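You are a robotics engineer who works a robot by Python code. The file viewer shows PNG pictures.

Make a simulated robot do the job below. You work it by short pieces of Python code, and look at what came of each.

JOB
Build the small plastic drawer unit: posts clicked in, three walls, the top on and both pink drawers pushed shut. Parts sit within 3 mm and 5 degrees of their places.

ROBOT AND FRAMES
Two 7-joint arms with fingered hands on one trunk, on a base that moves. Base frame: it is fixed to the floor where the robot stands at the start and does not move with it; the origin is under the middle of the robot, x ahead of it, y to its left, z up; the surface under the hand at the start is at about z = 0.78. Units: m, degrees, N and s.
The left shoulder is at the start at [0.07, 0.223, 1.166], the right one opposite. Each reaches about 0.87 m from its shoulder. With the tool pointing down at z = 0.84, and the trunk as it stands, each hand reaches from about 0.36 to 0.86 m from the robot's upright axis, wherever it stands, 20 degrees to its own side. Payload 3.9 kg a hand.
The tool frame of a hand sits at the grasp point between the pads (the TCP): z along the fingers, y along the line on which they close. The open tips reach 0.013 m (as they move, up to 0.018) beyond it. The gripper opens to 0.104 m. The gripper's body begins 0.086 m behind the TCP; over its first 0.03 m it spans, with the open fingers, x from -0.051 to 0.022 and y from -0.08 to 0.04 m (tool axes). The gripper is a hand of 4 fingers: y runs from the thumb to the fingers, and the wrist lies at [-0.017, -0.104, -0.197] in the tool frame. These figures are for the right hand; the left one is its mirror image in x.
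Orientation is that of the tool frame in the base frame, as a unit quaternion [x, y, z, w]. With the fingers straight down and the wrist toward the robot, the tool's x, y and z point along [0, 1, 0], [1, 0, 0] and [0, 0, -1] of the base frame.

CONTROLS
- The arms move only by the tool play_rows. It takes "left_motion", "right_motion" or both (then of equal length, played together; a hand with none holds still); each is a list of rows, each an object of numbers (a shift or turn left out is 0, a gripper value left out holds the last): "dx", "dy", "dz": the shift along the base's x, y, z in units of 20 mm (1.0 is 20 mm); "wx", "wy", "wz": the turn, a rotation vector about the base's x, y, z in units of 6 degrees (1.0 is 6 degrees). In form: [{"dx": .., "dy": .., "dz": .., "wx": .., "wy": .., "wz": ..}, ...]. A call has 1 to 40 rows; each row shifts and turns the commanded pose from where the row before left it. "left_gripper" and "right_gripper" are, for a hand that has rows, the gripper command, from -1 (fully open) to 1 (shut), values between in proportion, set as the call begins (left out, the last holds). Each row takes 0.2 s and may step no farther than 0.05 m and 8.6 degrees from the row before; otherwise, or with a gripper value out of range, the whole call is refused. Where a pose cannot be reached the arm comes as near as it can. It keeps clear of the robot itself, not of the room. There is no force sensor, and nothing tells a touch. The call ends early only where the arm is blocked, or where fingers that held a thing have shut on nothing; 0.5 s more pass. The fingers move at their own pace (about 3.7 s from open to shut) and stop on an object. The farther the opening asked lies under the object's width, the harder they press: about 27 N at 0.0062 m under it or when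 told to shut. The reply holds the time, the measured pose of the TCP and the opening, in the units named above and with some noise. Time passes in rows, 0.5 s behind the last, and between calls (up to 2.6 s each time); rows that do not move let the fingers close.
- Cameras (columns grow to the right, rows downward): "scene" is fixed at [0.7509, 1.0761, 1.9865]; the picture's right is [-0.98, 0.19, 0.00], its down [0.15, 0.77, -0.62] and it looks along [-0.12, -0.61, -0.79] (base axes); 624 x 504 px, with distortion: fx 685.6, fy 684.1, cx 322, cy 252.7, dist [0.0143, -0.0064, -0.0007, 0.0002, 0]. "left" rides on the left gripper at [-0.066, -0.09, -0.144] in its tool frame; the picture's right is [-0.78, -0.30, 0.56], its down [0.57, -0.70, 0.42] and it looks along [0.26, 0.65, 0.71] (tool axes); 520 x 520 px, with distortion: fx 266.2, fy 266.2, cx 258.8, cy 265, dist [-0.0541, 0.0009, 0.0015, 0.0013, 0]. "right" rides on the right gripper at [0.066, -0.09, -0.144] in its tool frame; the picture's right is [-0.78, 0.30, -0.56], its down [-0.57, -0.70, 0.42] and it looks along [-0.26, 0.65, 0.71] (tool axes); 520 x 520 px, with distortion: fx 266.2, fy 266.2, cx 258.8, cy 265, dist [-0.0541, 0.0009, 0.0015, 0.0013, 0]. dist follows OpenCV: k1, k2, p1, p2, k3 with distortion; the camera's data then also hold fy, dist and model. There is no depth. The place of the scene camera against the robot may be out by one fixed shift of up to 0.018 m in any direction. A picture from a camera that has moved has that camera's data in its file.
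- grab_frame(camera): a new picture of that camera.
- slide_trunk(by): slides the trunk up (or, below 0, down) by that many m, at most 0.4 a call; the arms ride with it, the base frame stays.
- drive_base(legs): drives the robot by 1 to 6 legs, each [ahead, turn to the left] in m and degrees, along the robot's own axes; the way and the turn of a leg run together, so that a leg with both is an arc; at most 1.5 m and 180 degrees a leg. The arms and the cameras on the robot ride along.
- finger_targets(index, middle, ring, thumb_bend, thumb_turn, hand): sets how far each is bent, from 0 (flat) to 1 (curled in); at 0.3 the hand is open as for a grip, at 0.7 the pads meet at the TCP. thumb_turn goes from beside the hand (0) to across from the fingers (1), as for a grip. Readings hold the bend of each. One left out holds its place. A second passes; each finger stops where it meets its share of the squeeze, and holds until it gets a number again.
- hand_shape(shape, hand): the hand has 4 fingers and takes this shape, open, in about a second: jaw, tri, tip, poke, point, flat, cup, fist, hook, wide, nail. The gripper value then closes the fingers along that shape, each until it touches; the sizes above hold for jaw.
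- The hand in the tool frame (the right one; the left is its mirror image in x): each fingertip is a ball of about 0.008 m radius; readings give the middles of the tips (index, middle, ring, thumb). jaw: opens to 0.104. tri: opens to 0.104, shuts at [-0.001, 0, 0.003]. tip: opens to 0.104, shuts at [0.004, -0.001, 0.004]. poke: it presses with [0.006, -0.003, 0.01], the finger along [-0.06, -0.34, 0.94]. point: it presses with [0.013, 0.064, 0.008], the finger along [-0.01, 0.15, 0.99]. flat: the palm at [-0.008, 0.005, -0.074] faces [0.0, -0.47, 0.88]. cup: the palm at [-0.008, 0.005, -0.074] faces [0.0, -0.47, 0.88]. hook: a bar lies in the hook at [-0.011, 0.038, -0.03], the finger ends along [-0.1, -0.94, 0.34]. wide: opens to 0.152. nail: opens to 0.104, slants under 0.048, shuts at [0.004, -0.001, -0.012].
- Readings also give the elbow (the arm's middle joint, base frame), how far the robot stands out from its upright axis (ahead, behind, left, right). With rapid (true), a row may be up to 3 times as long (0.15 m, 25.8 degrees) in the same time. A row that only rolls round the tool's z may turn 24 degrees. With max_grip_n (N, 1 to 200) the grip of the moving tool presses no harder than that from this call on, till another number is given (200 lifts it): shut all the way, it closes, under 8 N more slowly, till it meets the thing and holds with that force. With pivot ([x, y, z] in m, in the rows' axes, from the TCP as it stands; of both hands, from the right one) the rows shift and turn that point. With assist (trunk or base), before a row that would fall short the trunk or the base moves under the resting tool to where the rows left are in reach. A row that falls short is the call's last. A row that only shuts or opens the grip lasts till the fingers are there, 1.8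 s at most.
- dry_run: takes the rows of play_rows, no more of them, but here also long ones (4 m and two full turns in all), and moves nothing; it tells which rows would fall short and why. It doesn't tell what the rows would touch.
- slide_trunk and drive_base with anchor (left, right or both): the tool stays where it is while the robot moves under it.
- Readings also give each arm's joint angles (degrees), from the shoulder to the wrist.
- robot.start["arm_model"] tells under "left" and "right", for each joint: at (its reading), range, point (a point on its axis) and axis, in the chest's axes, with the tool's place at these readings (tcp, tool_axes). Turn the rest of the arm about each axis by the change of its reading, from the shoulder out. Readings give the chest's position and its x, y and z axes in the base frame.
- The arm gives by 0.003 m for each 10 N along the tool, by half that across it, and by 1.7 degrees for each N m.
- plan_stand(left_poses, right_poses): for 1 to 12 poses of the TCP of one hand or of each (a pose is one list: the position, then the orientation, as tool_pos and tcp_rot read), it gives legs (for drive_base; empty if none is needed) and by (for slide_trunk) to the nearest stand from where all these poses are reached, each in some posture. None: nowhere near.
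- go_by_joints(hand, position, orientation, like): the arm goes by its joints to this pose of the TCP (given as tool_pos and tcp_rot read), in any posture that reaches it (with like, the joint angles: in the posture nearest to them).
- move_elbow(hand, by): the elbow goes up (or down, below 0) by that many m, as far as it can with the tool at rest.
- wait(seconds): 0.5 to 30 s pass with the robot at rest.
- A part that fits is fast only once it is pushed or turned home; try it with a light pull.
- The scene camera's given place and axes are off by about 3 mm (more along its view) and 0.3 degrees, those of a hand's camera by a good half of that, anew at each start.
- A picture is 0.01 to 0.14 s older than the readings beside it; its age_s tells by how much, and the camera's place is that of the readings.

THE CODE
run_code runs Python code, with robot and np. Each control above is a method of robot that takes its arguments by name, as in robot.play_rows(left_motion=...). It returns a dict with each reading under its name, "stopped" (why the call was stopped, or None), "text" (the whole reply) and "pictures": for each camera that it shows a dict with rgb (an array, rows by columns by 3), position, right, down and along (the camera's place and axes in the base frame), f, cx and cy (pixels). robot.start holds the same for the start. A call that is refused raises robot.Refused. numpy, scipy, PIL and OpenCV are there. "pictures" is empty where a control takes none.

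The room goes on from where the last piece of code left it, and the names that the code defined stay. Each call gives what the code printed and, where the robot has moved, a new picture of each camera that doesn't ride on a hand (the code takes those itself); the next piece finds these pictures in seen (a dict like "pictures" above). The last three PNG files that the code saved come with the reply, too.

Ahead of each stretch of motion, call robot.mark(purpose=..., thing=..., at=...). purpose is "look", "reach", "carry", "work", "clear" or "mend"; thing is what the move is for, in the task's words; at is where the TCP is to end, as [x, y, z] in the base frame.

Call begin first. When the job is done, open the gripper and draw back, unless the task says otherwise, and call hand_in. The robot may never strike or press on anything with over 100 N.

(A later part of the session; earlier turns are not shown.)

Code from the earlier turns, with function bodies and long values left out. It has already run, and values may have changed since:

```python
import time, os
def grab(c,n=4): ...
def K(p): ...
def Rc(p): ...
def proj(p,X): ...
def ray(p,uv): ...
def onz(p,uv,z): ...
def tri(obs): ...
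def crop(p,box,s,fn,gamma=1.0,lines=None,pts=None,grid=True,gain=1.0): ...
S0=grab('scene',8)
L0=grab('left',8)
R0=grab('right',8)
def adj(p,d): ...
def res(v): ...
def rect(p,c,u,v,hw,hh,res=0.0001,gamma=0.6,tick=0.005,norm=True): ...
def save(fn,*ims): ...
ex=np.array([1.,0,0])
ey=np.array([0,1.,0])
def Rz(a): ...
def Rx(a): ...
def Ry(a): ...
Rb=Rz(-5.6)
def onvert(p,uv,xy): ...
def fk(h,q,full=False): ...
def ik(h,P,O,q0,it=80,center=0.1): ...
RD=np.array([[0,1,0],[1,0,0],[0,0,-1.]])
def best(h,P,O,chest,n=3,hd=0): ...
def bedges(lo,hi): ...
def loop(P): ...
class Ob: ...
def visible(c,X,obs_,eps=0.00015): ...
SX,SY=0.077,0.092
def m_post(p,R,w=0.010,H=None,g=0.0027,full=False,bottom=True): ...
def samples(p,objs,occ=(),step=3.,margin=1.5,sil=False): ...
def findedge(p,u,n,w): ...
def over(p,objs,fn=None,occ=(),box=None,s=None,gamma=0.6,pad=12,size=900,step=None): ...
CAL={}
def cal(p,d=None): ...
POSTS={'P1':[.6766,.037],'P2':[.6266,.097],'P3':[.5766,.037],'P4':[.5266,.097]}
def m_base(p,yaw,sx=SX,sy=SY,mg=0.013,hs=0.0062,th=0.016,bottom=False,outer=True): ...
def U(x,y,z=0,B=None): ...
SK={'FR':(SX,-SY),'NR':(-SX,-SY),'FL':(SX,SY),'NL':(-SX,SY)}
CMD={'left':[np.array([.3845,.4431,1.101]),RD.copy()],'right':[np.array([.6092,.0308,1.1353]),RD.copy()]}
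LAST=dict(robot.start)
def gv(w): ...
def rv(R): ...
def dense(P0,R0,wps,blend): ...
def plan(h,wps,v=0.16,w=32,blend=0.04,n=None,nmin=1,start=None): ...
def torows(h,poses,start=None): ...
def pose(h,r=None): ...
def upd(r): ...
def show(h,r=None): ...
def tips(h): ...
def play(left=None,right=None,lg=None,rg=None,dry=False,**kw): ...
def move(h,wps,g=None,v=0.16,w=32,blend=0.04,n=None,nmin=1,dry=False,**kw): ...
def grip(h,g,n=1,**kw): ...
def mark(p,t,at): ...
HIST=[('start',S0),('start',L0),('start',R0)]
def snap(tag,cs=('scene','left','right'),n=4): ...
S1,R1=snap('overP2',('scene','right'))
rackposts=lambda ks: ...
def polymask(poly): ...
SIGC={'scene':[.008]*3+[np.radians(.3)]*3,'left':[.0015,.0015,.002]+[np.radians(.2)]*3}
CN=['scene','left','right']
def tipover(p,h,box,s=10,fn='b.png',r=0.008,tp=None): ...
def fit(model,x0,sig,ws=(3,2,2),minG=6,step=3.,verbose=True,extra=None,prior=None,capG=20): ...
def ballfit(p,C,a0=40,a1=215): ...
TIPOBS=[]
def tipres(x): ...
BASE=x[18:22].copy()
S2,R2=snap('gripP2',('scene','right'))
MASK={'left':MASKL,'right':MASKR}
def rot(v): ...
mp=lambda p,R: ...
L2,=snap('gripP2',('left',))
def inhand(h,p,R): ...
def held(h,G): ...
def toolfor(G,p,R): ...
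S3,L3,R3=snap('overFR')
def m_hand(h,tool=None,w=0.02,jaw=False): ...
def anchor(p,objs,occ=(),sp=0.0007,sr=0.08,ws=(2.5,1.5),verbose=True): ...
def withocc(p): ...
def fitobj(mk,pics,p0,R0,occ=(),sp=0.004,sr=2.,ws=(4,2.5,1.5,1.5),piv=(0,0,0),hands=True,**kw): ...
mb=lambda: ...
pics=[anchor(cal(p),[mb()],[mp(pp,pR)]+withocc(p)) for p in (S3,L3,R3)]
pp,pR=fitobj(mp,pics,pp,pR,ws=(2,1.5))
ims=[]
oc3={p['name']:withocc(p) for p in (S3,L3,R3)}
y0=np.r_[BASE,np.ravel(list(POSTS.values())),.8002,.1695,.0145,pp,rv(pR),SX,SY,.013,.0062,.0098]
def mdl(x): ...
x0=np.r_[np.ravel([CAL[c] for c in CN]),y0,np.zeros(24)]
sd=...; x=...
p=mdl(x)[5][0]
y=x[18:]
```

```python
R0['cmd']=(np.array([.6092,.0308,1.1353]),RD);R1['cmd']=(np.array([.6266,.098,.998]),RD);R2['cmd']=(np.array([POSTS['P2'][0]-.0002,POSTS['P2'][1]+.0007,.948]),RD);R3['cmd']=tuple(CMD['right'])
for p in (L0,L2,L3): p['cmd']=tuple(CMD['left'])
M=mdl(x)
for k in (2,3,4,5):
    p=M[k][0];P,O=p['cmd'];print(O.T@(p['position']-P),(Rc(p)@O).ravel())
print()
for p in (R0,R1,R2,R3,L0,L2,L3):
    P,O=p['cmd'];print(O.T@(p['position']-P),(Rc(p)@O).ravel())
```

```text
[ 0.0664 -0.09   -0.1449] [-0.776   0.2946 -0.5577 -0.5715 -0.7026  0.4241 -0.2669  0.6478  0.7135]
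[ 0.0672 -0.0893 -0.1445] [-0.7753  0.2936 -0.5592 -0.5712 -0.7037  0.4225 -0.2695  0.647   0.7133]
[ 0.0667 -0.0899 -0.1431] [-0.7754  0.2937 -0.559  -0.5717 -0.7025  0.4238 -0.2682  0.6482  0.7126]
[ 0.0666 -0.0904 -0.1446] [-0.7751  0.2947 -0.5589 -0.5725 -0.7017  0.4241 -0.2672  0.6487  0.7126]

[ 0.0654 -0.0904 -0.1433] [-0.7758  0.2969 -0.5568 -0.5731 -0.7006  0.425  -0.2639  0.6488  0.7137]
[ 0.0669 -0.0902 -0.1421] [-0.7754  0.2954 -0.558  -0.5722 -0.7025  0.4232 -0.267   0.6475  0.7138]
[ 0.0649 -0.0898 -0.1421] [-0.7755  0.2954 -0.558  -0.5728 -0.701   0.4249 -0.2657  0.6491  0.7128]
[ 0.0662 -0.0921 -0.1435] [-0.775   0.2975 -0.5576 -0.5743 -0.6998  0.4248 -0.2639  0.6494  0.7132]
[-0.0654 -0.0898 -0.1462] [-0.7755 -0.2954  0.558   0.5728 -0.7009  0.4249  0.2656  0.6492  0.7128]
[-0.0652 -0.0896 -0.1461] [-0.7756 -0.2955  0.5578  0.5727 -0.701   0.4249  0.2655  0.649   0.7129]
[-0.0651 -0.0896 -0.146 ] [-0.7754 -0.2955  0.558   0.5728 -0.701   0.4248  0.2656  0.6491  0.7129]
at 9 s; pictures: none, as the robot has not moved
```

```python
def orth(M): u,s,vt=np.linalg.svd(M);return u@vt
HE={'right':(np.array([.066,-.09,-.144]),orth(np.array([[-.7755,.2955,-.558],[-.5728,-.701,.4249],[-.2656,.6491,.7128]])))}
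HE['left']=(HE['right'][0]*[-1,1,1],orth(np.array([[-.7755,-.2955,.558],[.5728,-.701,.4249],[.2656,.6491,.7128]])))
def fuse(p):
    if 'raw' not in p: p['raw']=(p['position'].copy(),Rc(p).copy());p['read']=p['tool']
    t,A=HE[p['name']];O3=p['raw'][1].T@A;P3=p['raw'][0]-O3@t
    P=.4*p['cmd'][0]+.35*p['read'][0]+.25*P3;O=orth(.4*p['cmd'][1]+.35*p['read'][1]+.25*O3)
    if np.linalg.norm(p['cmd'][0]-p['read'][0])>0.003: P=.6*p['read'][0]+.4*P3;O=orth(p['read'][1]+O3)
    p['tool']=(P,O);p['position']=P+O@t;p['right'],p['down'],p['along']=A@O.T
R0['tool']=pose('right',robot.start);L0['tool']=pose('left',robot.start)
for p in (R0,R1,R2,R3,L0,L2,L3): fuse(p)
TIPOBS=[(R1,R1['tool'][0]+R1['tool'][1]@np.array(t),o[2]) for t,o in zip([[0.0102, 0.0307, 0.0041], [-0.0109, 0.0307, 0.004]],TIPOBS)]
def snap(tag,cs=('scene','left','right'),n=4):
    out=[]
    for c in cs:
        p=grab(c,n);p['tag']=tag
        if c!='scene': p['tool']=pose(c);p['cmd']=tuple(CMD[c]);p['tips']=np.array(LAST[c+'_fingertips']);p['mask']=MASK[c];fuse(p)
        HIST.append((tag,p));out.append(p)
    return out
_fe=findedge
def findedge(p,u,n,w):
    off,g=_fe(p,u,n,w);return off,g*(g>p.get('minG',0))
for p in (L0,L3): p['minG']=13
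for p in (S0,S3): p['minG']=25
x,sd=fit(mdl,x,np.r_[np.ravel([SIGC[c] for c in CN]),[.01]*3,1,[.01]*11,[.01]*3,[2]*3,[.001]*5,([.0005]*3+[.0015]*3)*4],prior=np.r_[np.zeros(18),y0,np.zeros(24)],ws=(2.5,2,1.5),extra=tipres)
print(x[:18].reshape(3,6),x[18:44],x[44:].reshape(-1,6)*1000,sep='\n');y=x[18:]
print('socket',U(y[21],-y[22],0,y[:4]))
M=mdl(x)
save('a.png',*[over(M[k][0],M[6][1],size=800,pad=10,gamma=.8) for k in (6,7)])
```

```text
n,med|r| [(348, 0.18), (245, 0.1), (212, 0.11), (409, 0.1), (391, 0.11), (427, 0.08), (27, 0.14), (36, 0.32)] [-0.3 -0.3  0.2  0.4]
[[-0.0027  0.0115  0.0045 -0.0018 -0.0029 -0.0005]
 [ 0.0004  0.0002 -0.0007  0.0007  0.0047 -0.0001]
 [-0.0009 -0.0005 -0.0004 -0.0018  0.0018  0.001 ]]
[ 0.5633  0.2964  0.799  -5.6241  0.6757  0.037   0.6256  0.0967  0.5755  0.0365  0.5256  0.0964  0.8019  0.1688  0.0143  0.6285  0.1965  0.8263
 -0.4736  0.8667 -7.259   0.077   0.092   0.0128  0.0063  0.0097]
[[ 0.0042 -0.0319 -0.128  -0.0411 -0.1799  0.2795]
 [ 0.4707 -0.2844 -0.0783 -0.0125  0.344  -0.051 ]
 [-0.7588  0.235   0.0107  0.1609  0.0447  0.0644]
 [ 0.3044  0.0029  0.2009 -0.3868  0.3274 -0.1482]]
socket [0.6308 0.1972 0.799 ]
at 9 s; pictures: a.png
```

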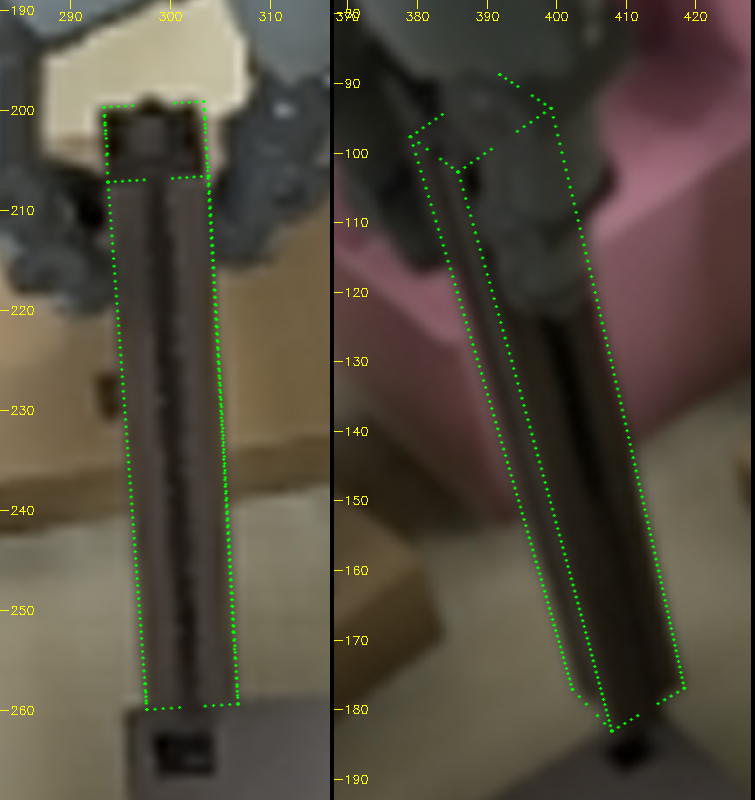

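```python
for i,c in enumerate(CN): CAL[c]=x[6*i:6*i+6].copy()
BASE=x[18:22].copy()
for i,k in enumerate(POSTS): POSTS[k]=x[22+2*i:24+2*i].copy()
ZR=.8015
pp=y[15:18]+[0,-.0003,0];pR=rot(y[18:21])
mp=lambda p,R:m_post(p,R,.0097,.1692)
rackposts=lambda ks:[mp([*POSTS[k],ZR],np.eye(3)) for k in ks]
mb=lambda B=None:m_base((BASE if B is None else B)[:3],(BASE if B is None else B)[3],mg=.0128,hs=.0063,bottom=True,th=.0143)
def incmd(h,p,R):
    P,O=CMD[h];return O.T@(p-P),O.T@R
def held(h,G):
    P,O=CMD[h];return P+O@G[0],O@G[1]
G=incmd('right',pp,pR)
def post_at(G,sk,dz,off=(0,0)): return toolfor(G,U(*SK[sk],dz)+[*off,0],Rz(BASE[3]))
move('right',[post_at(G,'FR',.019),post_at(G,'FR',.008)],v=0.03,blend=.002)
STAND=['P1','P3','P4'];PLACED={}
def statics(): return [mb()]+rackposts(STAND)+[mp(*v) for v in PLACED.values()]
def lookpost(h,G,tag,sk,cs=('scene','left','right'),big=False):
    raw=snap(tag,cs);p,R=held(h,G)
    pics=[anchor(cal(q),statics(),[mp(p,R)]+withocc(q)) for q in raw]
    for q in pics: q['minG']=25 if q['name']=='scene' else (0 if q['name']==h else 13)
    p,R=fitobj(mp,pics,p,R,occ=statics(),piv=(0,0,.14),ws=(6,4,2.5,1.5,1.5) if big else (3,2,1.5))
    print('off mm',((p-U(*SK[sk]))*1000).round(1),'rot',rv(R@Rz(-BASE[3])).round(2))
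    save('a.png',*[over(q,[mp(p,R)],size=650,pad=14) for q in pics])
    return p,R,pics
pp,pR,pics=lookpost('right',G,'FRmouth','FR');tips('right')
```

```text
right t 10.2 pos [0.6329 0.199  0.9497] err mm [ 0.5  0.9 -1.3] deg [-0.15 -0.01 -0.12] open 0.0124 q [95.8, 3.4, -76.8, 43.0, -119.7, 70.2, -112.6] stop None
 anchor scene [0.02 0.02 0.18] [ 0.001 -0.003  0.018] px [[ 0.05 -0.  ]]
 anchor left [-0.04 -0.06  0.31] [-0.021  0.007 -0.013] px [[ 0.07 -0.05]]
 anchor right [0.32 0.04 0.33] [-0.084  0.099  0.097] px [[-1.02  0.17]]
n,med|r| [(20, 0.21), (28, 0.41), (96, 0.06)] 
 obj [0.6315 0.1971 0.8063] rot [-0.28 -0.15 -5.68] sd [0.74 0.53 1.28] [0.34 0.47 0.66]
off mm [ 0.7 -0.1  7.2] rot [-0.29 -0.14 -0.06]
right tips [[0.0081, 0.0153, 0.0044], [-0.0118, 0.0143, 0.0038], [-0.0302, -0.0051, -0.0641], [-0.0001, -0.0153, 0.0027]] bend [0.65, 0.65, 1.0, 0.65, 1.0]
at 10 s; pictures: scene, a.png
```

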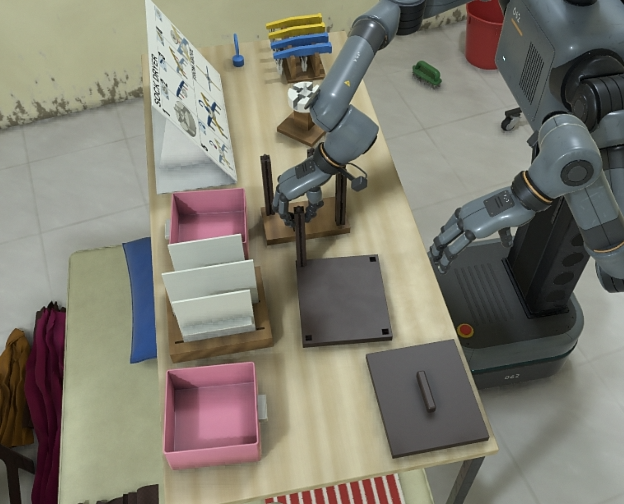

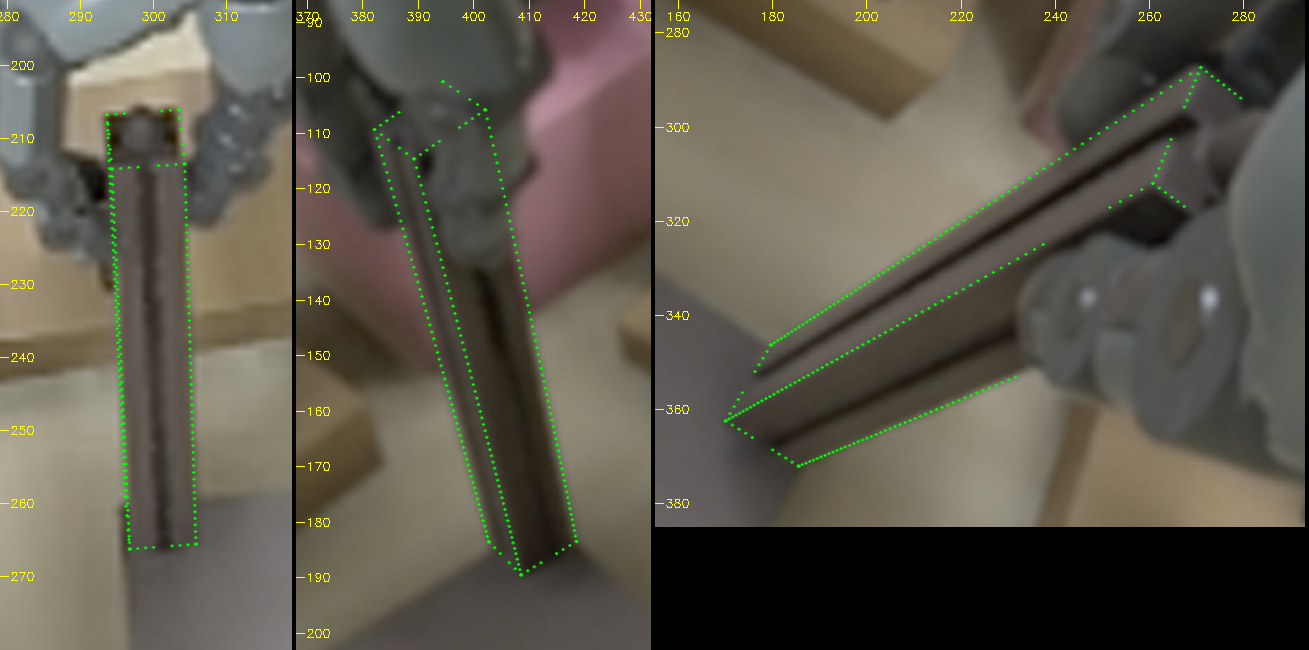

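```python
t=post_at(G,'FR',-.007,(-.0003,0))
mark('work','post',post_at(G,'FR',0)[0])
move('right',[t],v=0.025)
def heldread(h,G):
    P,O=pose(h);return P+O@G[0],O@G[1]
def lookpost(h,init,tag,sk,cs=('scene','left','right'),big=False):
    raw=snap(tag,cs);p,R=init
    pics=[anchor(cal(q),statics(),[mp(p,R)]+withocc(q)) for q in raw]
    for q in pics: q['minG']=18 if q['name']=='scene' else (0 if q['name']==h else 12)
    p,R=fitobj(mp,pics,p,R,occ=statics(),piv=(0,0,.14),ws=(6,4,2.5,1.5,1.5) if big else (3,2,1.5))
    print('off mm',((p-U(*SK[sk]))*1000).round(1),'rot',rv(R@Rz(-BASE[3])).round(2))
    save('a.png',*[over(q,[mp(p,R)],size=650,pad=14) for q in pics])
    return p,R,pics
pp,pR,pics=lookpost('right',heldread('right',G),'FRpress','FR');tips('right')
```

```text
right t 11.5 pos [0.6326 0.1979 0.9444] err mm [ 0.5 -0.2  8.4] deg [ 0.   -0.34 -0.03] open 0.0129 q [95.2, 2.8, -77.2, 42.2, -120.1, 69.3, -112.4] stop None
 anchor scene [0.02 0.02 0.17] [ 0.001 -0.004  0.019] px [[ 0.05 -0.  ]]
 anchor left [-0.02 -0.31 -0.38] [ 0.044  0.021 -0.015] px [[-0.2   0.43]]
 anchor right [-0.14  0.3  -0.01] [-0.084  0.033  0.042] px [[ 0.12 -0.58]]
n,med|r| [(28, 0.15), (29, 0.39), (95, 0.07)] 
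 obj [0.6312 0.1975 0.8009] rot [-0.29 -0.33 -5.67] sd [0.6  0.43 1.08] [0.29 0.4  0.62]
off mm [0.4 0.2 1.9] rot [-0.31 -0.32 -0.04]
right tips [[0.0084, 0.014, 0.0031], [-0.0112, 0.015, 0.0028], [-0.03, -0.0039, -0.065], [-0.0001, -0.0153, 0.0027]] bend [0.65, 0.66, 1.0, 0.64, 1.0]
at 12 s; pictures: scene, a.png
```

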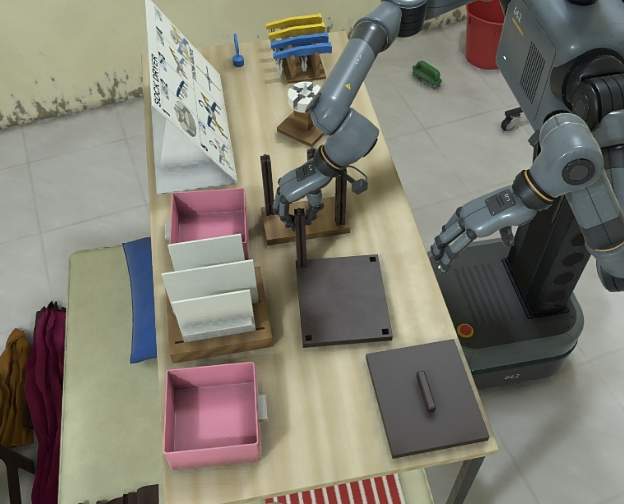

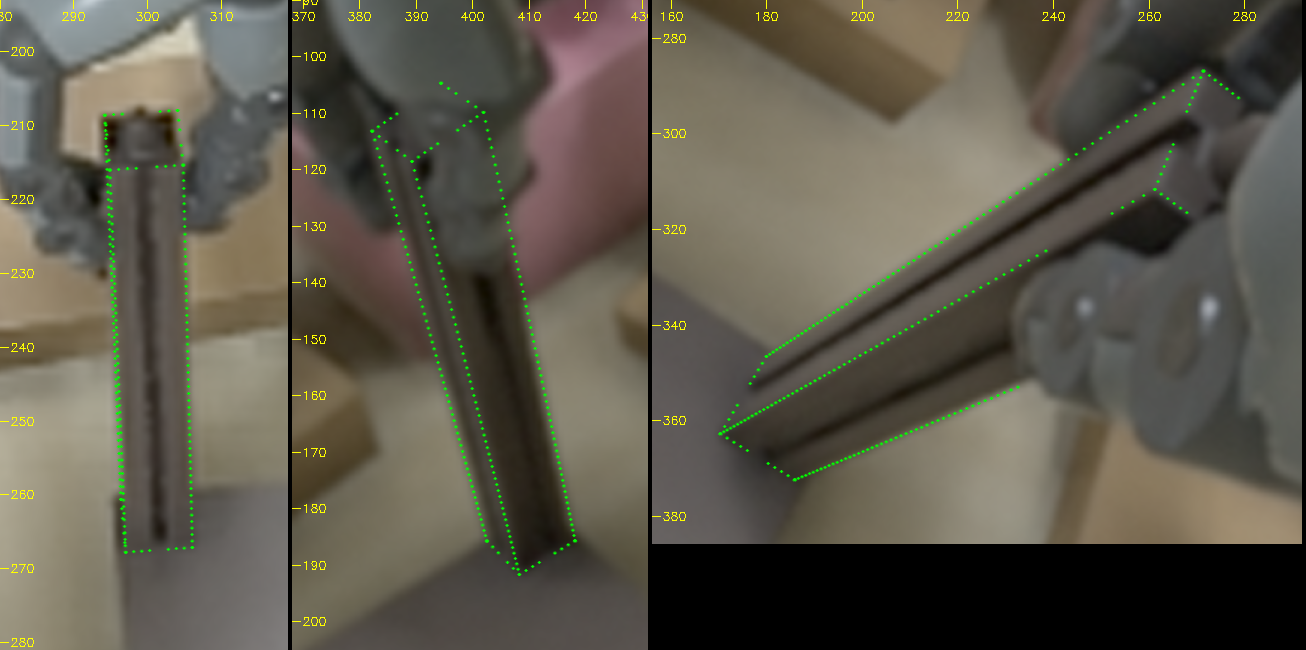

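```python
def m_rack(y):
    lo=[-y[3],-y[4],-y[5]];hi=[y[3],y[4],0];E=bedges(lo,hi)
    return Ob(y[:3],Rz(y[6]),[[lo,hi]],E)
allp=rackposts(POSTS)
PS=[M[k][0] for k in range(6)]+[pics[2]]
def m2(y):
    h=Ob([*y[7:9],y[2]],np.eye(3),[],loop([[-.0063,-.0063,0],[.0063,-.0063,0],[.0063,.0063,0],[-.0063,.0063,0]]))
    return [({**p,'minG':0},[m_rack(y)]+([h] if i>=5 else []),allp if i<5 else []) for i,p in enumerate(PS)]
yy,sd=fit(m2,[.6006,.0666,.80,.095,.05,.016,0,*POSTS['P2']],[.005]*6+[1,.003,.003],ws=(3,2,1.5));print(yy,sd*1000)
ims=[]
for p in pics:
    u=proj(p,pp)[0].astype(int);a=crop(p,(u[0]-18,u[1]-18,u[0]+18,u[1]+18),13,None,.8,gain=2.2);ims.append(a)
save('b.png',*ims)
print(LAST['text'])
```

```text
n,med|r| [(101, 0.18), (77, 0.11), (53, 0.08), (91, 0.09), (98, 0.07), (138, 0.06), (133, 0.07)] 
[0.6006 0.0661 0.8    0.0951 0.0501 0.0184 0.1678 0.6257 0.0959] [ 0.1827  0.182   0.3191  0.1885  0.1093  0.3199 76.2732  0.3053  0.3278]
time: 11.5
left_tool_pos: [0.3825, 0.4429, 1.1017]
left_tcp_rot: [0.707, 0.708, 0.001, 0.0]
left_opening: 0.1035
left_shape: jaw
left_bend: [0.3, 0.3, 0.3, 0.3, 0.98]
left_fingertips: [[-0.0124, 0.0583, 0.003], [0.0109, 0.0601, 0.0046], [0.0357, 0.0604, -0.0005], [0.0001, -0.0599, 0.001]]
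left_joint angles: [-0.8, 51.3, 46.6, 136.7, 70.0, -112.2, 16.0]
left_elbow: [0.0879, 0.463, 0.9995]
right_tool_pos: [0.6326, 0.1979, 0.9444]
right_tcp_rot: [0.723, 0.691, 0.009, 0.002]
right_opening: 0.0129
right_shape: tri
right_bend: [0.65, 0.66, 1.0, 0.64, 1.0]
right_fingertips: [[0.0084, 0.014, 0.0031], [-0.0112, 0.015, 0.0028], [-0.03, -0.0039, -0.065], [-0.0001, -0.0153, 0.0027]]
right_joint angles: [95.2, 2.8, -77.2, 42.2, -120.1, 69.3, -112.4]
right_elbow: [0.3619, -0.1112, 1.1867]
right joints allow a turn about the tool's z of: [20.0, -40.0]
trunk travel left (down, up): [-0.619, 0.321]
robot x, y, heading: [0.0, 0.0014, -0.1]
stands out: [0.686, 0.235, 0.535, 0.298]
chest position: [-0.0022, -0.0009, 1.1663]
chest axes: [[1.0, -0.0001, 0.0019], [0.0001, 1.0, 0.0005], [-0.0019, -0.0005, 1.0]]
at 12 s; pictures: b.png
```

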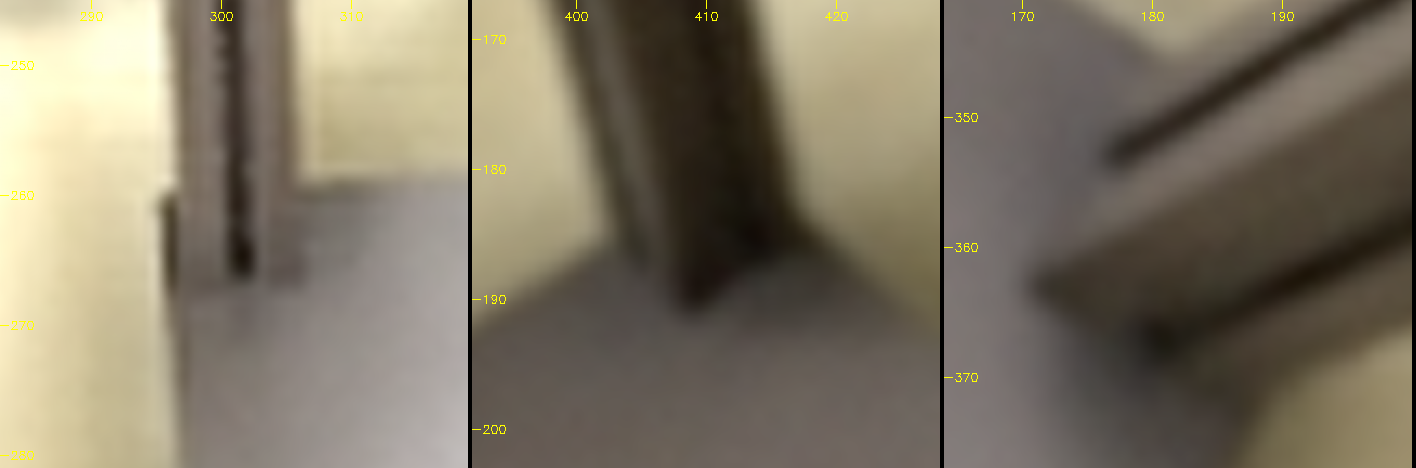

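```python
move('right',[post_at(G,'FR',.0055,(-.0003,0))],v=0.04)
pp2,pR2,pics=lookpost('right',(pp,pR),'FRpull','FR');tips('right');print(LAST['chest position'],LAST['left_tool_pos'])
```

```text
right t 12.7 pos [0.6329 0.198  0.9485] err mm [ 0.8 -0.1 -0. ] deg [-0.24 -0.09 -0.12] open 0.0124 q [95.7, 3.4, -77.1, 43.1, -119.6, 70.0, -112.4] stop None
 anchor scene [0.28 0.08 0.3 ] [-0.055  0.02  -0.113] px [[-0.46 -0.65]]
 anchor left [-0.35  1.09  0.2 ] [-0.115 -0.034  0.053] px [[ 0.43 -1.27]]
 anchor right [-1.86  0.41  0.34] [ 0.008 -0.162 -0.053] px [[ 2.7  -0.59]]
n,med|r| [(28, 0.17), (31, 0.67), (92, 0.05)] 
 obj [0.6309 0.1976 0.8024] rot [-0.86 -0.34 -5.79] sd [0.55 0.4  0.98] [0.28 0.38 0.63]
off mm [0.1 0.3 3.4] rot [-0.88 -0.29 -0.16]
right tips [[0.008, 0.0144, 0.0041], [-0.0112, 0.015, 0.0028], [-0.03, -0.0039, -0.065], [-0.0001, -0.0153, 0.0027]] bend [0.65, 0.66, 1.0, 0.64, 1.0]
[-0.0, -0.0002, 1.1657] [0.3845, 0.4434, 1.1001]
at 13 s; pictures: scene, a.png
```

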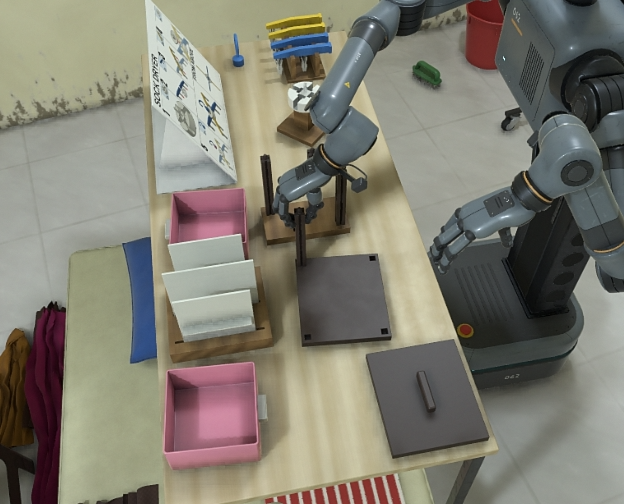

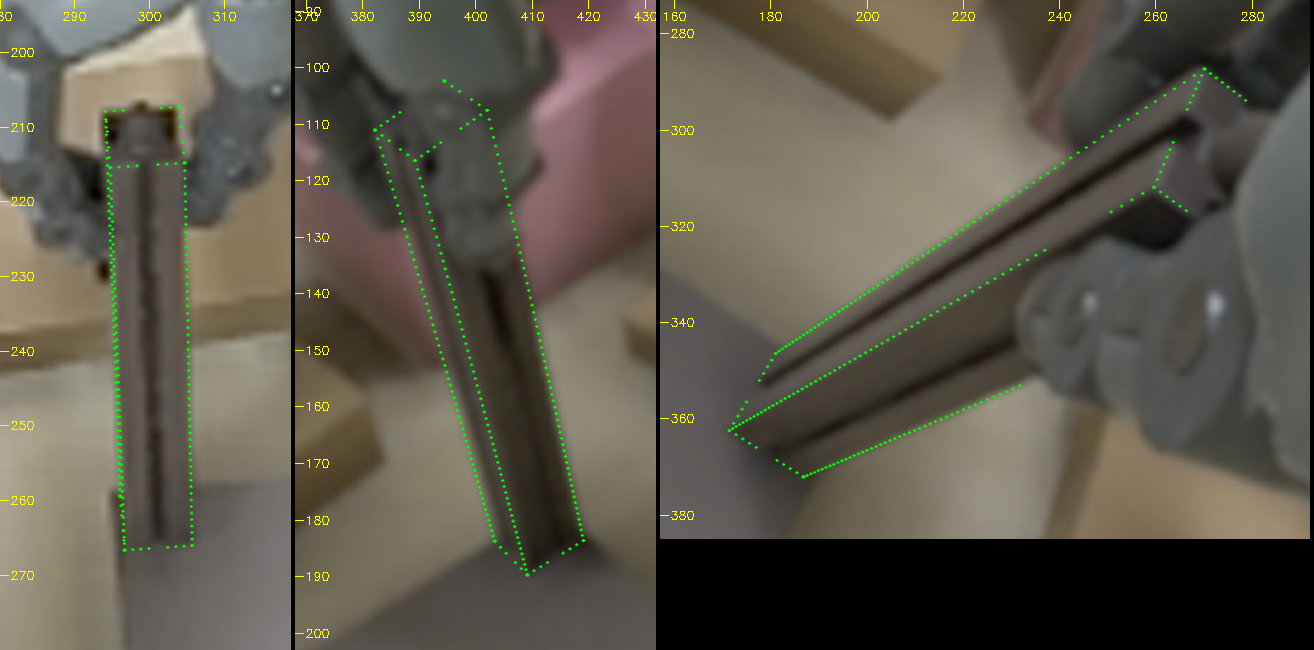

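```python
RACK=yy[:7].copy()
move('right',[post_at(G,'FR',.0012,(-.0003,0))],v=0.04)
c=CMD['right'][0].copy()
mark('clear','post',c+[0,0,.06])
grip('right',gv(.046))
tgt=np.array([POSTS['P4'][0]-.0004,POSTS['P4'][1]+.0008,.948])
mark('reach','post',tgt)
move('right',[(c+[0,0,.04],CMD['right'][1]),c+[0,0,.072],([*tgt[:2],1.016],RD),[*tgt[:2],.998]],blend=.02)
STAND=['P1','P3','P4'];PLACED={'FR':None}
def placed(B): return [mp(U(*SK[k],.0015,B),Rz(B[3])) for k in PLACED]
def fixed(): return [m_rack(RACK)]+rackposts(STAND)
def unit(B): return [mb(B)]+placed(B)
def look(tag,mk=None,init=None,cs=('scene','left','right'),piv=(0,0,0),ws=(3,2,1.5),h=None,sp=.004,sr=2.,sb=(.002,.002,.7),raw=None,setbase=True,occ=(),size=650,hands=True):
    global BASE,RAW
    raw=raw or snap(tag,cs);RAW=raw;cp=[cal(q) for q in raw];oc=[(withocc(q) if hands else [])+list(occ) for q in raw];fx=fixed()
    for q in cp: q['minG']=18 if q['name']=='scene' else (0 if q['name']==h else 11)
    piv=np.array(piv,float)
    def get(x):
        B=BASE+[x[0],x[1],0,x[2]];o=None
        if mk: R=rot(x[6:9])@init[1];o=(init[0]+init[1]@piv+x[3:6]-R@piv,R)
        return B,o,[cal(q,np.r_[e[:3],np.radians(e[3:])]) for q,e in zip(cp,x[9:].reshape(-1,6))]
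    def m(x):
        B,o,ps=get(x);ob=fx+unit(B)+([mk(*o)] if mk else []);return [(p,ob,c) for p,c in zip(ps,oc)]
    sig=np.r_[sb,np.ones(3)*sp,np.ones(3)*sr,np.ravel([[.00005]*3+[.004]*3 if q['name']=='scene' else [.0006]*3+[.1]*3 for q in raw])]
    x,sd=fit(m,np.zeros(len(sig)),sig,ws=ws);B,o,ps=get(x)
    print('base',B,'d mm/deg',(x[:3]*[1000,1000,1]).round(2),'cams',(x[9:].reshape(-1,6)*[1e3,1e3,1e3,1,1,1]).round(2)[[q['name']!='scene' for q in raw]].tolist())
    if setbase: BASE=B
    if mk:
        print('obj in unit mm',(Rz(-B[3])@(o[0]-B[:3])*1000).round(1),'rot',rv(Rz(-B[3])@o[1]).round(2),'sd',(sd[3:6]*1000).round(2),sd[6:9].round(2))
        save('a.png',*[over(q,[mk(*o)],size=size,pad=14,occ=unit(B)) for q in ps])
    else: save('a.png',*[over(q,unit(B)+fx,size=size,pad=8,occ=c) for q,c in zip(ps,oc)])
    return o,ps
t0=time.time();_,ps=look('overP4',h='right');print(time.time()-t0)
ps[2]['mask']=R1['mask']
p4=fitobj(mp,ps,[*POSTS['P4'],ZR],np.eye(3),sr=[.2,.2,2],ws=(2,1.5))
```

```text
right t 13.6 pos [0.6333 0.1973 0.9451] err mm [ 1.2 -0.8  0.9] deg [-0.24 -0.09 -0.12] open 0.0124 q [95.4, 3.3, -77.3, 43.0, -119.8, 69.7, -112.3] stop None
right t 15.1 pos [0.6324 0.199  0.9451] err mm [0.3 0.9 0.9] deg [-0.24 -0.09 -0.12] open 0.0453 q [95.4, 3.3, -77.3, 43.1, -119.8, 69.8, -112.1] stop None
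right t 17.5 pos [0.527  0.0974 0.9979] err mm [ 1.8  0.2 -0.1] deg [-0.24 -0.08  0.  ] open 0.0456 q [94.6, 33.1, -75.2, 92.9, -117.7, 82.5, -98.3] stop None
n,med|r| [(433, 0.16), (315, 0.11), (435, 0.12)] 
base [ 0.5643  0.2958  0.799  -5.9393] d mm/deg [ 1.07 -0.53 -0.32] cams [[-0.3, 0.01, -0.2, -0.01, -0.02, -0.01], [0.37, 0.04, -0.23, -0.13, -0.05, 0.08]]
4.643944978713989
n,med|r| [(36, 0.13), (27, 0.07), (51, 0.05)] 
 obj [0.5255 0.0962 0.801 ] rot [-0.05  0.02  0.23] sd [0.28 0.32 0.58] [0.14 0.13 1.13]
at 18 s; pictures: scene, a.png
```

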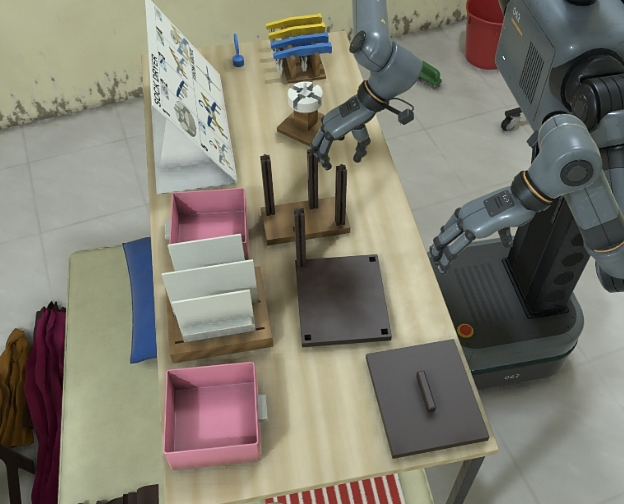

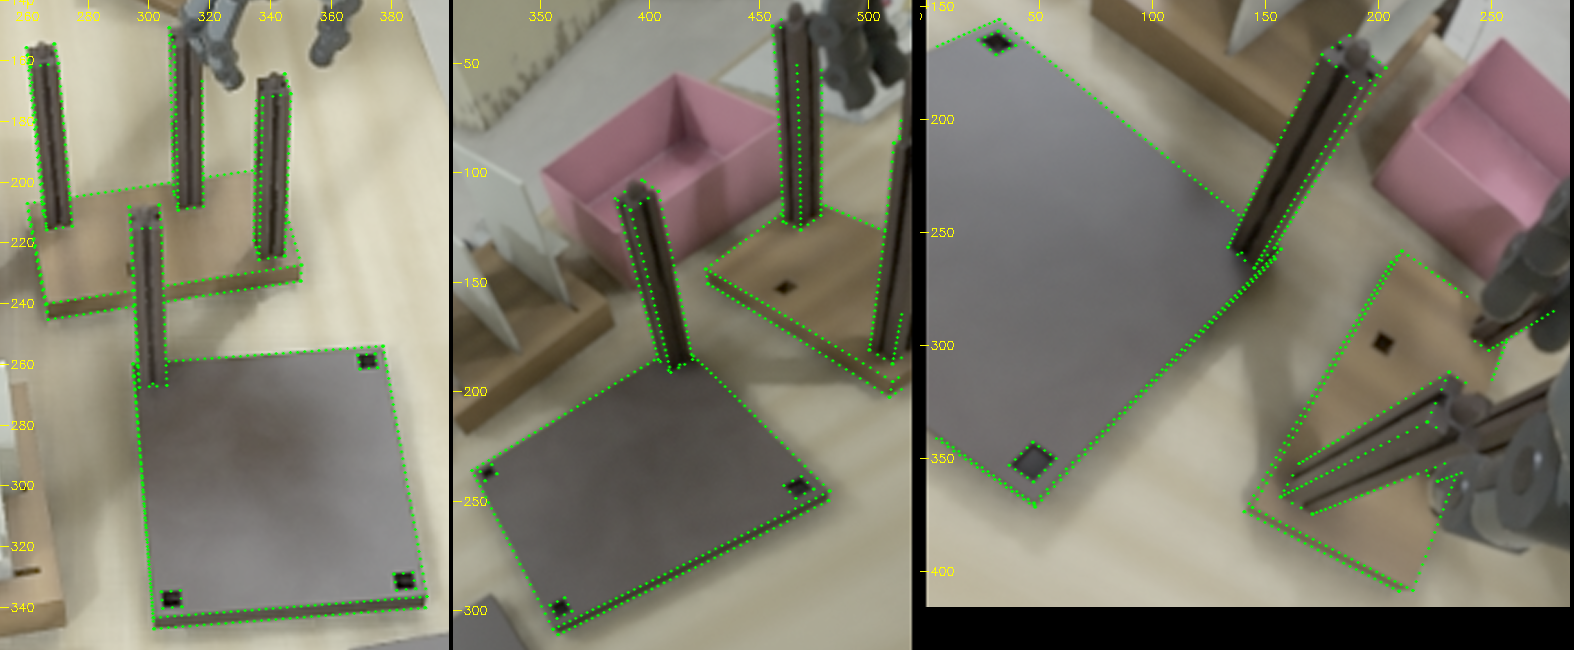

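```python
move('right',[tgt],v=0.1)
grip('right',1);tips('right')
def carry_post(h,G,sk,via=()):
    tp,tR=post_at(G,sk,.025);c=CMD[h][0]
    mark('carry','post',tp-[0,0,.024])
    move(h,[(c+[0,0,.022],CMD[h][1]),c+[0,0,.045]]+[[*v,c[2]+.045] for v in via]+[(tp+[0,0,.02],tR),tp],v=0.12,blend=[.02,.02]+[.06]*len(via)+[.02])
carry_post('right',G,'NR')
o,ps=look('overNR',mp,held('right',G),piv=(0,0,.14),ws=(6,4,2.5,1.5),h='right',sb=(.0004,.0004,.15))
```

```text
right t 19.0 pos [0.5251 0.096  0.947 ] err mm [-0.1 -1.2 -1. ] deg [-0.24 -0.08 -0.  ] open 0.0456 q [90.7, 31.4, -78.1, 93.1, -122.4, 79.8, -95.6] stop None
right t 21.1 pos [0.5248 0.0964 0.9472] err mm [-0.4 -0.8 -0.8] deg [-0.16 -0.16 -0.  ] open 0.0108 q [90.7, 31.4, -78.1, 93.2, -122.5, 79.9, -95.5] stop None
right tips [[0.0082, 0.0132, 0.0045], [-0.0106, 0.0131, 0.0035], [-0.0301, -0.0069, -0.0599], [-0.0011, -0.0175, 0.0025]] bend [0.66, 0.66, 0.99, 0.63, 1.0]
right t 23.6 pos [0.4799 0.2123 0.9676] err mm [ 0.1 -0.8 -0.4] deg [-0.15  0.16  0.12] open 0.0107 q [98.7, 10.1, -76.5, 76.9, -120.3, 86.3, -88.8] stop None
n,med|r| [(414, 0.17), (185, 0.11), (446, 0.1)] 
base [ 0.5644  0.2958  0.799  -5.9767] d mm/deg [ 0.05 -0.06 -0.04] cams [[-0.29, 0.1, -0.6, 0.02, -0.04, 0.01], [0.66, 0.15, -0.04, -0.06, 0.11, 0.03]]
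obj in unit mm [-74.4 -91.9  22.6] rot [-0.27 -1.4  -1.2 ] sd [0.48 0.45 0.97] [0.29 0.31 1.39]
at 24 s; pictures: scene, a.png
```

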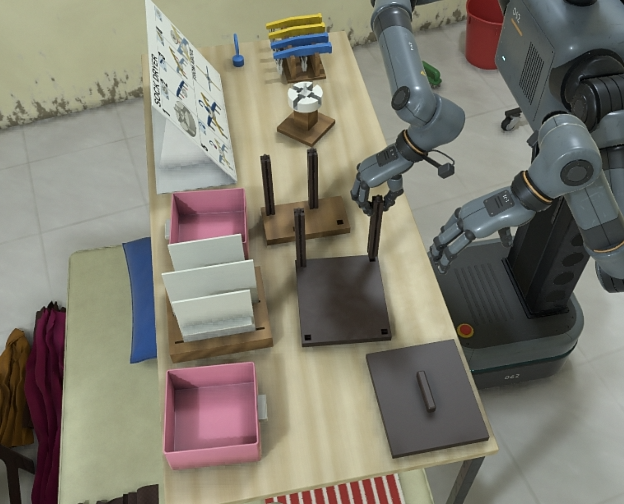

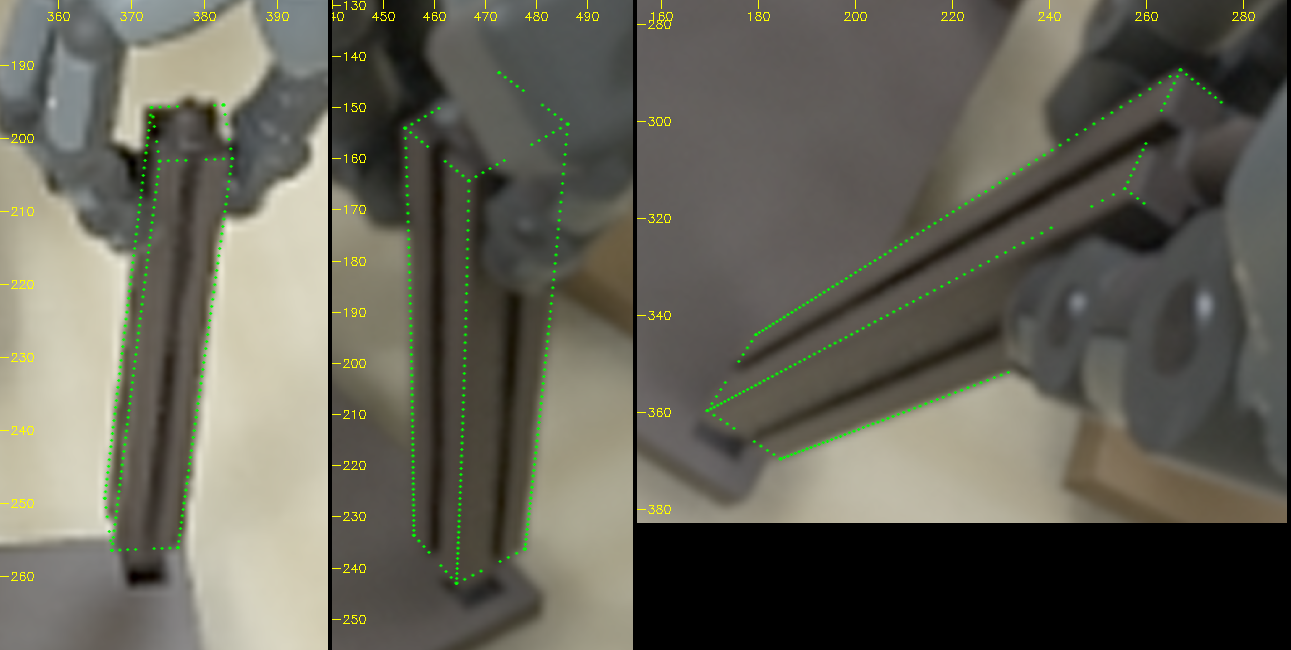

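```python
G1=G;G=incmd('right',*o)
move('right',[post_at(G,'NR',.018),post_at(G,'NR',.007)],v=0.03,blend=.002)
o,ps=look('NRmouth',mp,heldread('right',G),piv=(0,0,.14),h='right',sb=(.0008,.0008,.3));tips('right')
```

```text
right t 25.0 pos [0.4814 0.2134 0.9562] err mm [0.8 1.1 3.8] deg [ 0.27 -0.42 -0.1 ] open 0.0107 q [96.1, 10.1, -76.1, 77.3, -122.1, 85.1, -89.6] stop None
n,med|r| [(409, 0.16), (167, 0.12), (406, 0.11)] 
base [ 0.5644  0.2958  0.799  -5.9785] d mm/deg [ 0.03  0.01 -0.  ] cams [[-0.14, -0.08, -0.6, 0.07, 0.0, 0.0], [0.66, 0.4, -0.83, -0.06, 0.07, 0.12]]
obj in unit mm [-77.  -89.7  11.8] rot [ 0.68 -0.14  1.42] sd [0.5  0.45 0.92] [0.28 0.31 1.2 ]
right tips [[0.0082, 0.0132, 0.0045], [-0.0106, 0.0131, 0.0035], [-0.0302, -0.0048, -0.0633], [0.0005, -0.0173, 0.003]] bend [0.66, 0.66, 1.0, 0.63, 1.0]
at 25 s; pictures: scene, a.png
```

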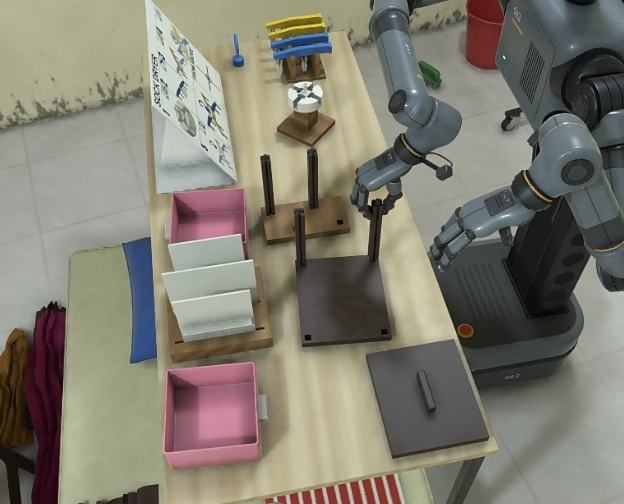

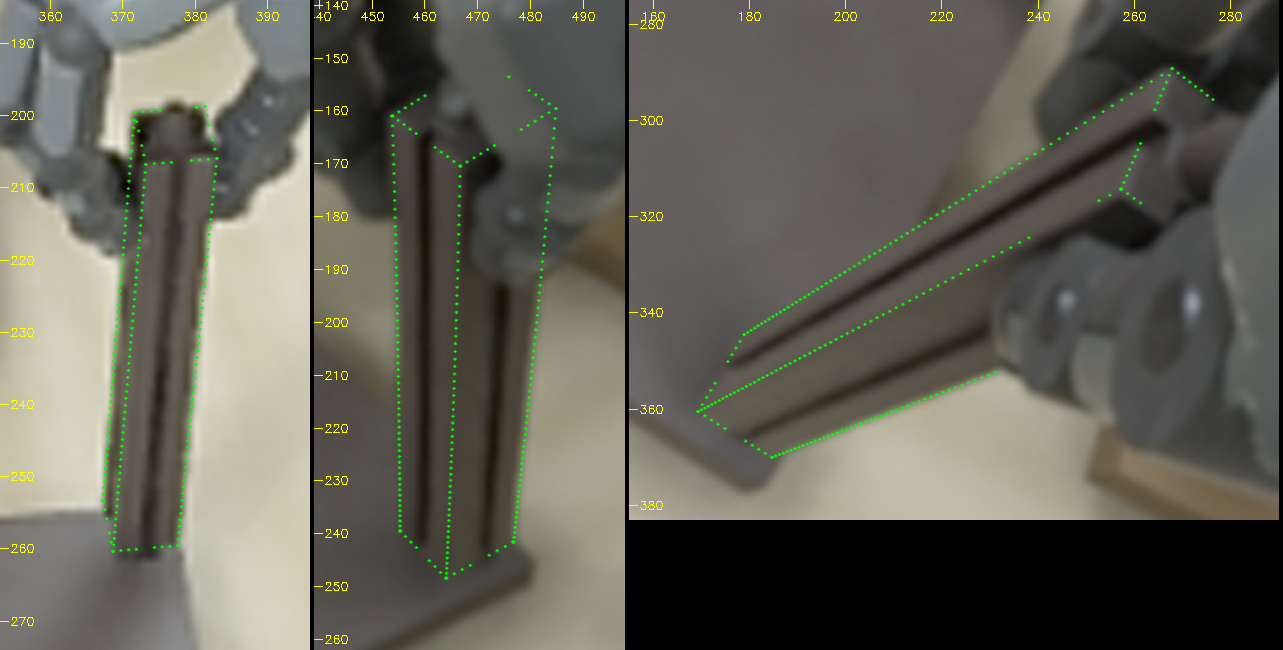

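```python
move('right',[post_at(G,'NR',.0125),post_at(G,'NR',.0135,(-.0002,-.0019))],v=0.02,blend=.001)
o,ps=look('NRmouth2',mp,held('right',G),piv=(0,0,.14),h='right',sb=(.0005,.0005,.2));tips('right')
```

```text
right t 26.0 pos [0.4815 0.2108 0.9586] err mm [ 1.1  0.4 -0.3] deg [ 0.11 -0.25 -0.1 ] open 0.0107 q [96.3, 10.5, -76.0, 77.6, -121.7, 85.3, -89.7] stop None
n,med|r| [(411, 0.16), (170, 0.1), (413, 0.12)] 
base [ 0.5644  0.2957  0.799  -5.9751] d mm/deg [-0.04 -0.06  0.  ] cams [[-0.3, 0.17, -0.35, -0.01, -0.05, 0.01], [0.3, 0.24, -0.79, -0.03, 0.03, 0.2]]
obj in unit mm [-77.3 -90.7  13.7] rot [0.88 0.07 1.44] sd [0.52 0.46 1.02] [0.31 0.33 1.18]
right tips [[0.0082, 0.0132, 0.0045], [-0.0106, 0.0131, 0.0035], [-0.0302, -0.0048, -0.0633], [0.0005, -0.0173, 0.003]] bend [0.66, 0.66, 1.0, 0.63, 1.0]
at 26 s; pictures: scene, a.png
```

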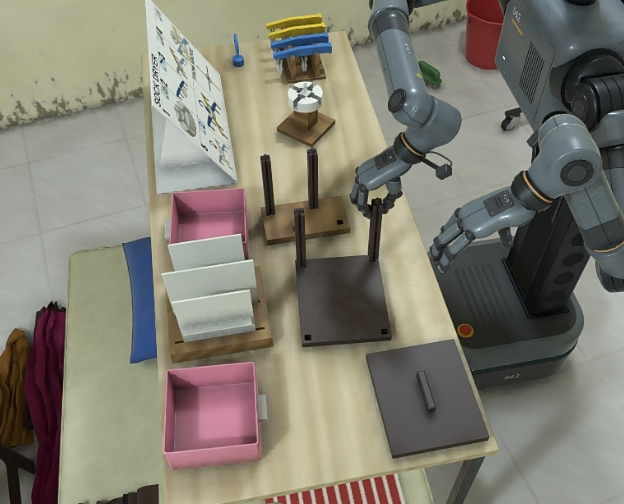

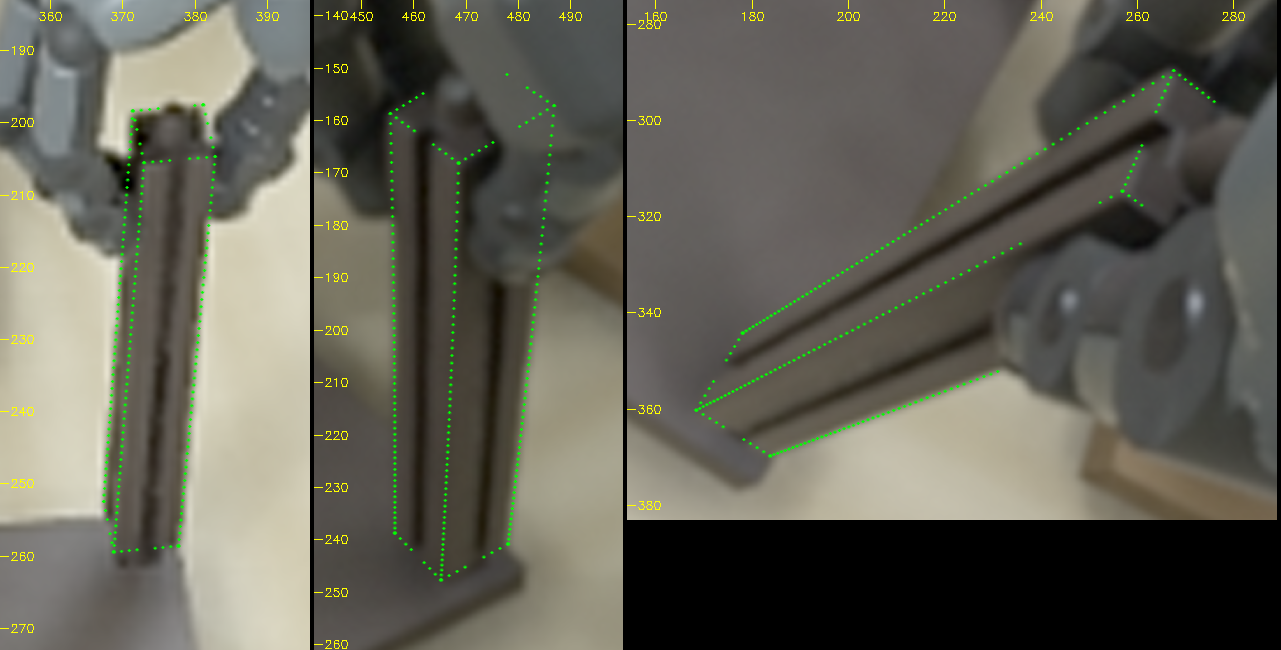

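```python
G=incmd('right',o[0],Rz(-.7)@o[1])
move('right',[post_at(G,'NR',.013)],v=0.02)
o,ps=look('NRmouth3',mp,held('right',G),piv=(0,0,.14),h='right',sb=(.0005,.0005,.2));tips('right')
```

```text
right t 26.6 pos [0.4804 0.2122 0.957 ] err mm [-0.2  0.9 -1.3] deg [-0.06 -0.02  0.16] open 0.0107 q [96.7, 9.5, -76.1, 76.1, -121.4, 86.1, -90.2] stop None
n,med|r| [(404, 0.16), (181, 0.11), (423, 0.11)] 
base [ 0.5644  0.2957  0.799  -6.0008] d mm/deg [ 0.03 -0.06 -0.03] cams [[-0.34, 0.17, -0.33, -0.01, -0.05, 0.02], [0.11, 0.02, -0.42, -0.0, 0.02, 0.06]]
obj in unit mm [-77.8 -91.8  12.3] rot [-0.01  0.22  1.58] sd [0.51 0.46 1.07] [0.3  0.33 1.01]
right tips [[0.0082, 0.0132, 0.0045], [-0.0106, 0.0131, 0.0035], [-0.0302, -0.0048, -0.0633], [0.0005, -0.0173, 0.003]] bend [0.66, 0.66, 1.0, 0.63, 1.0]
at 27 s; pictures: scene, a.png
```

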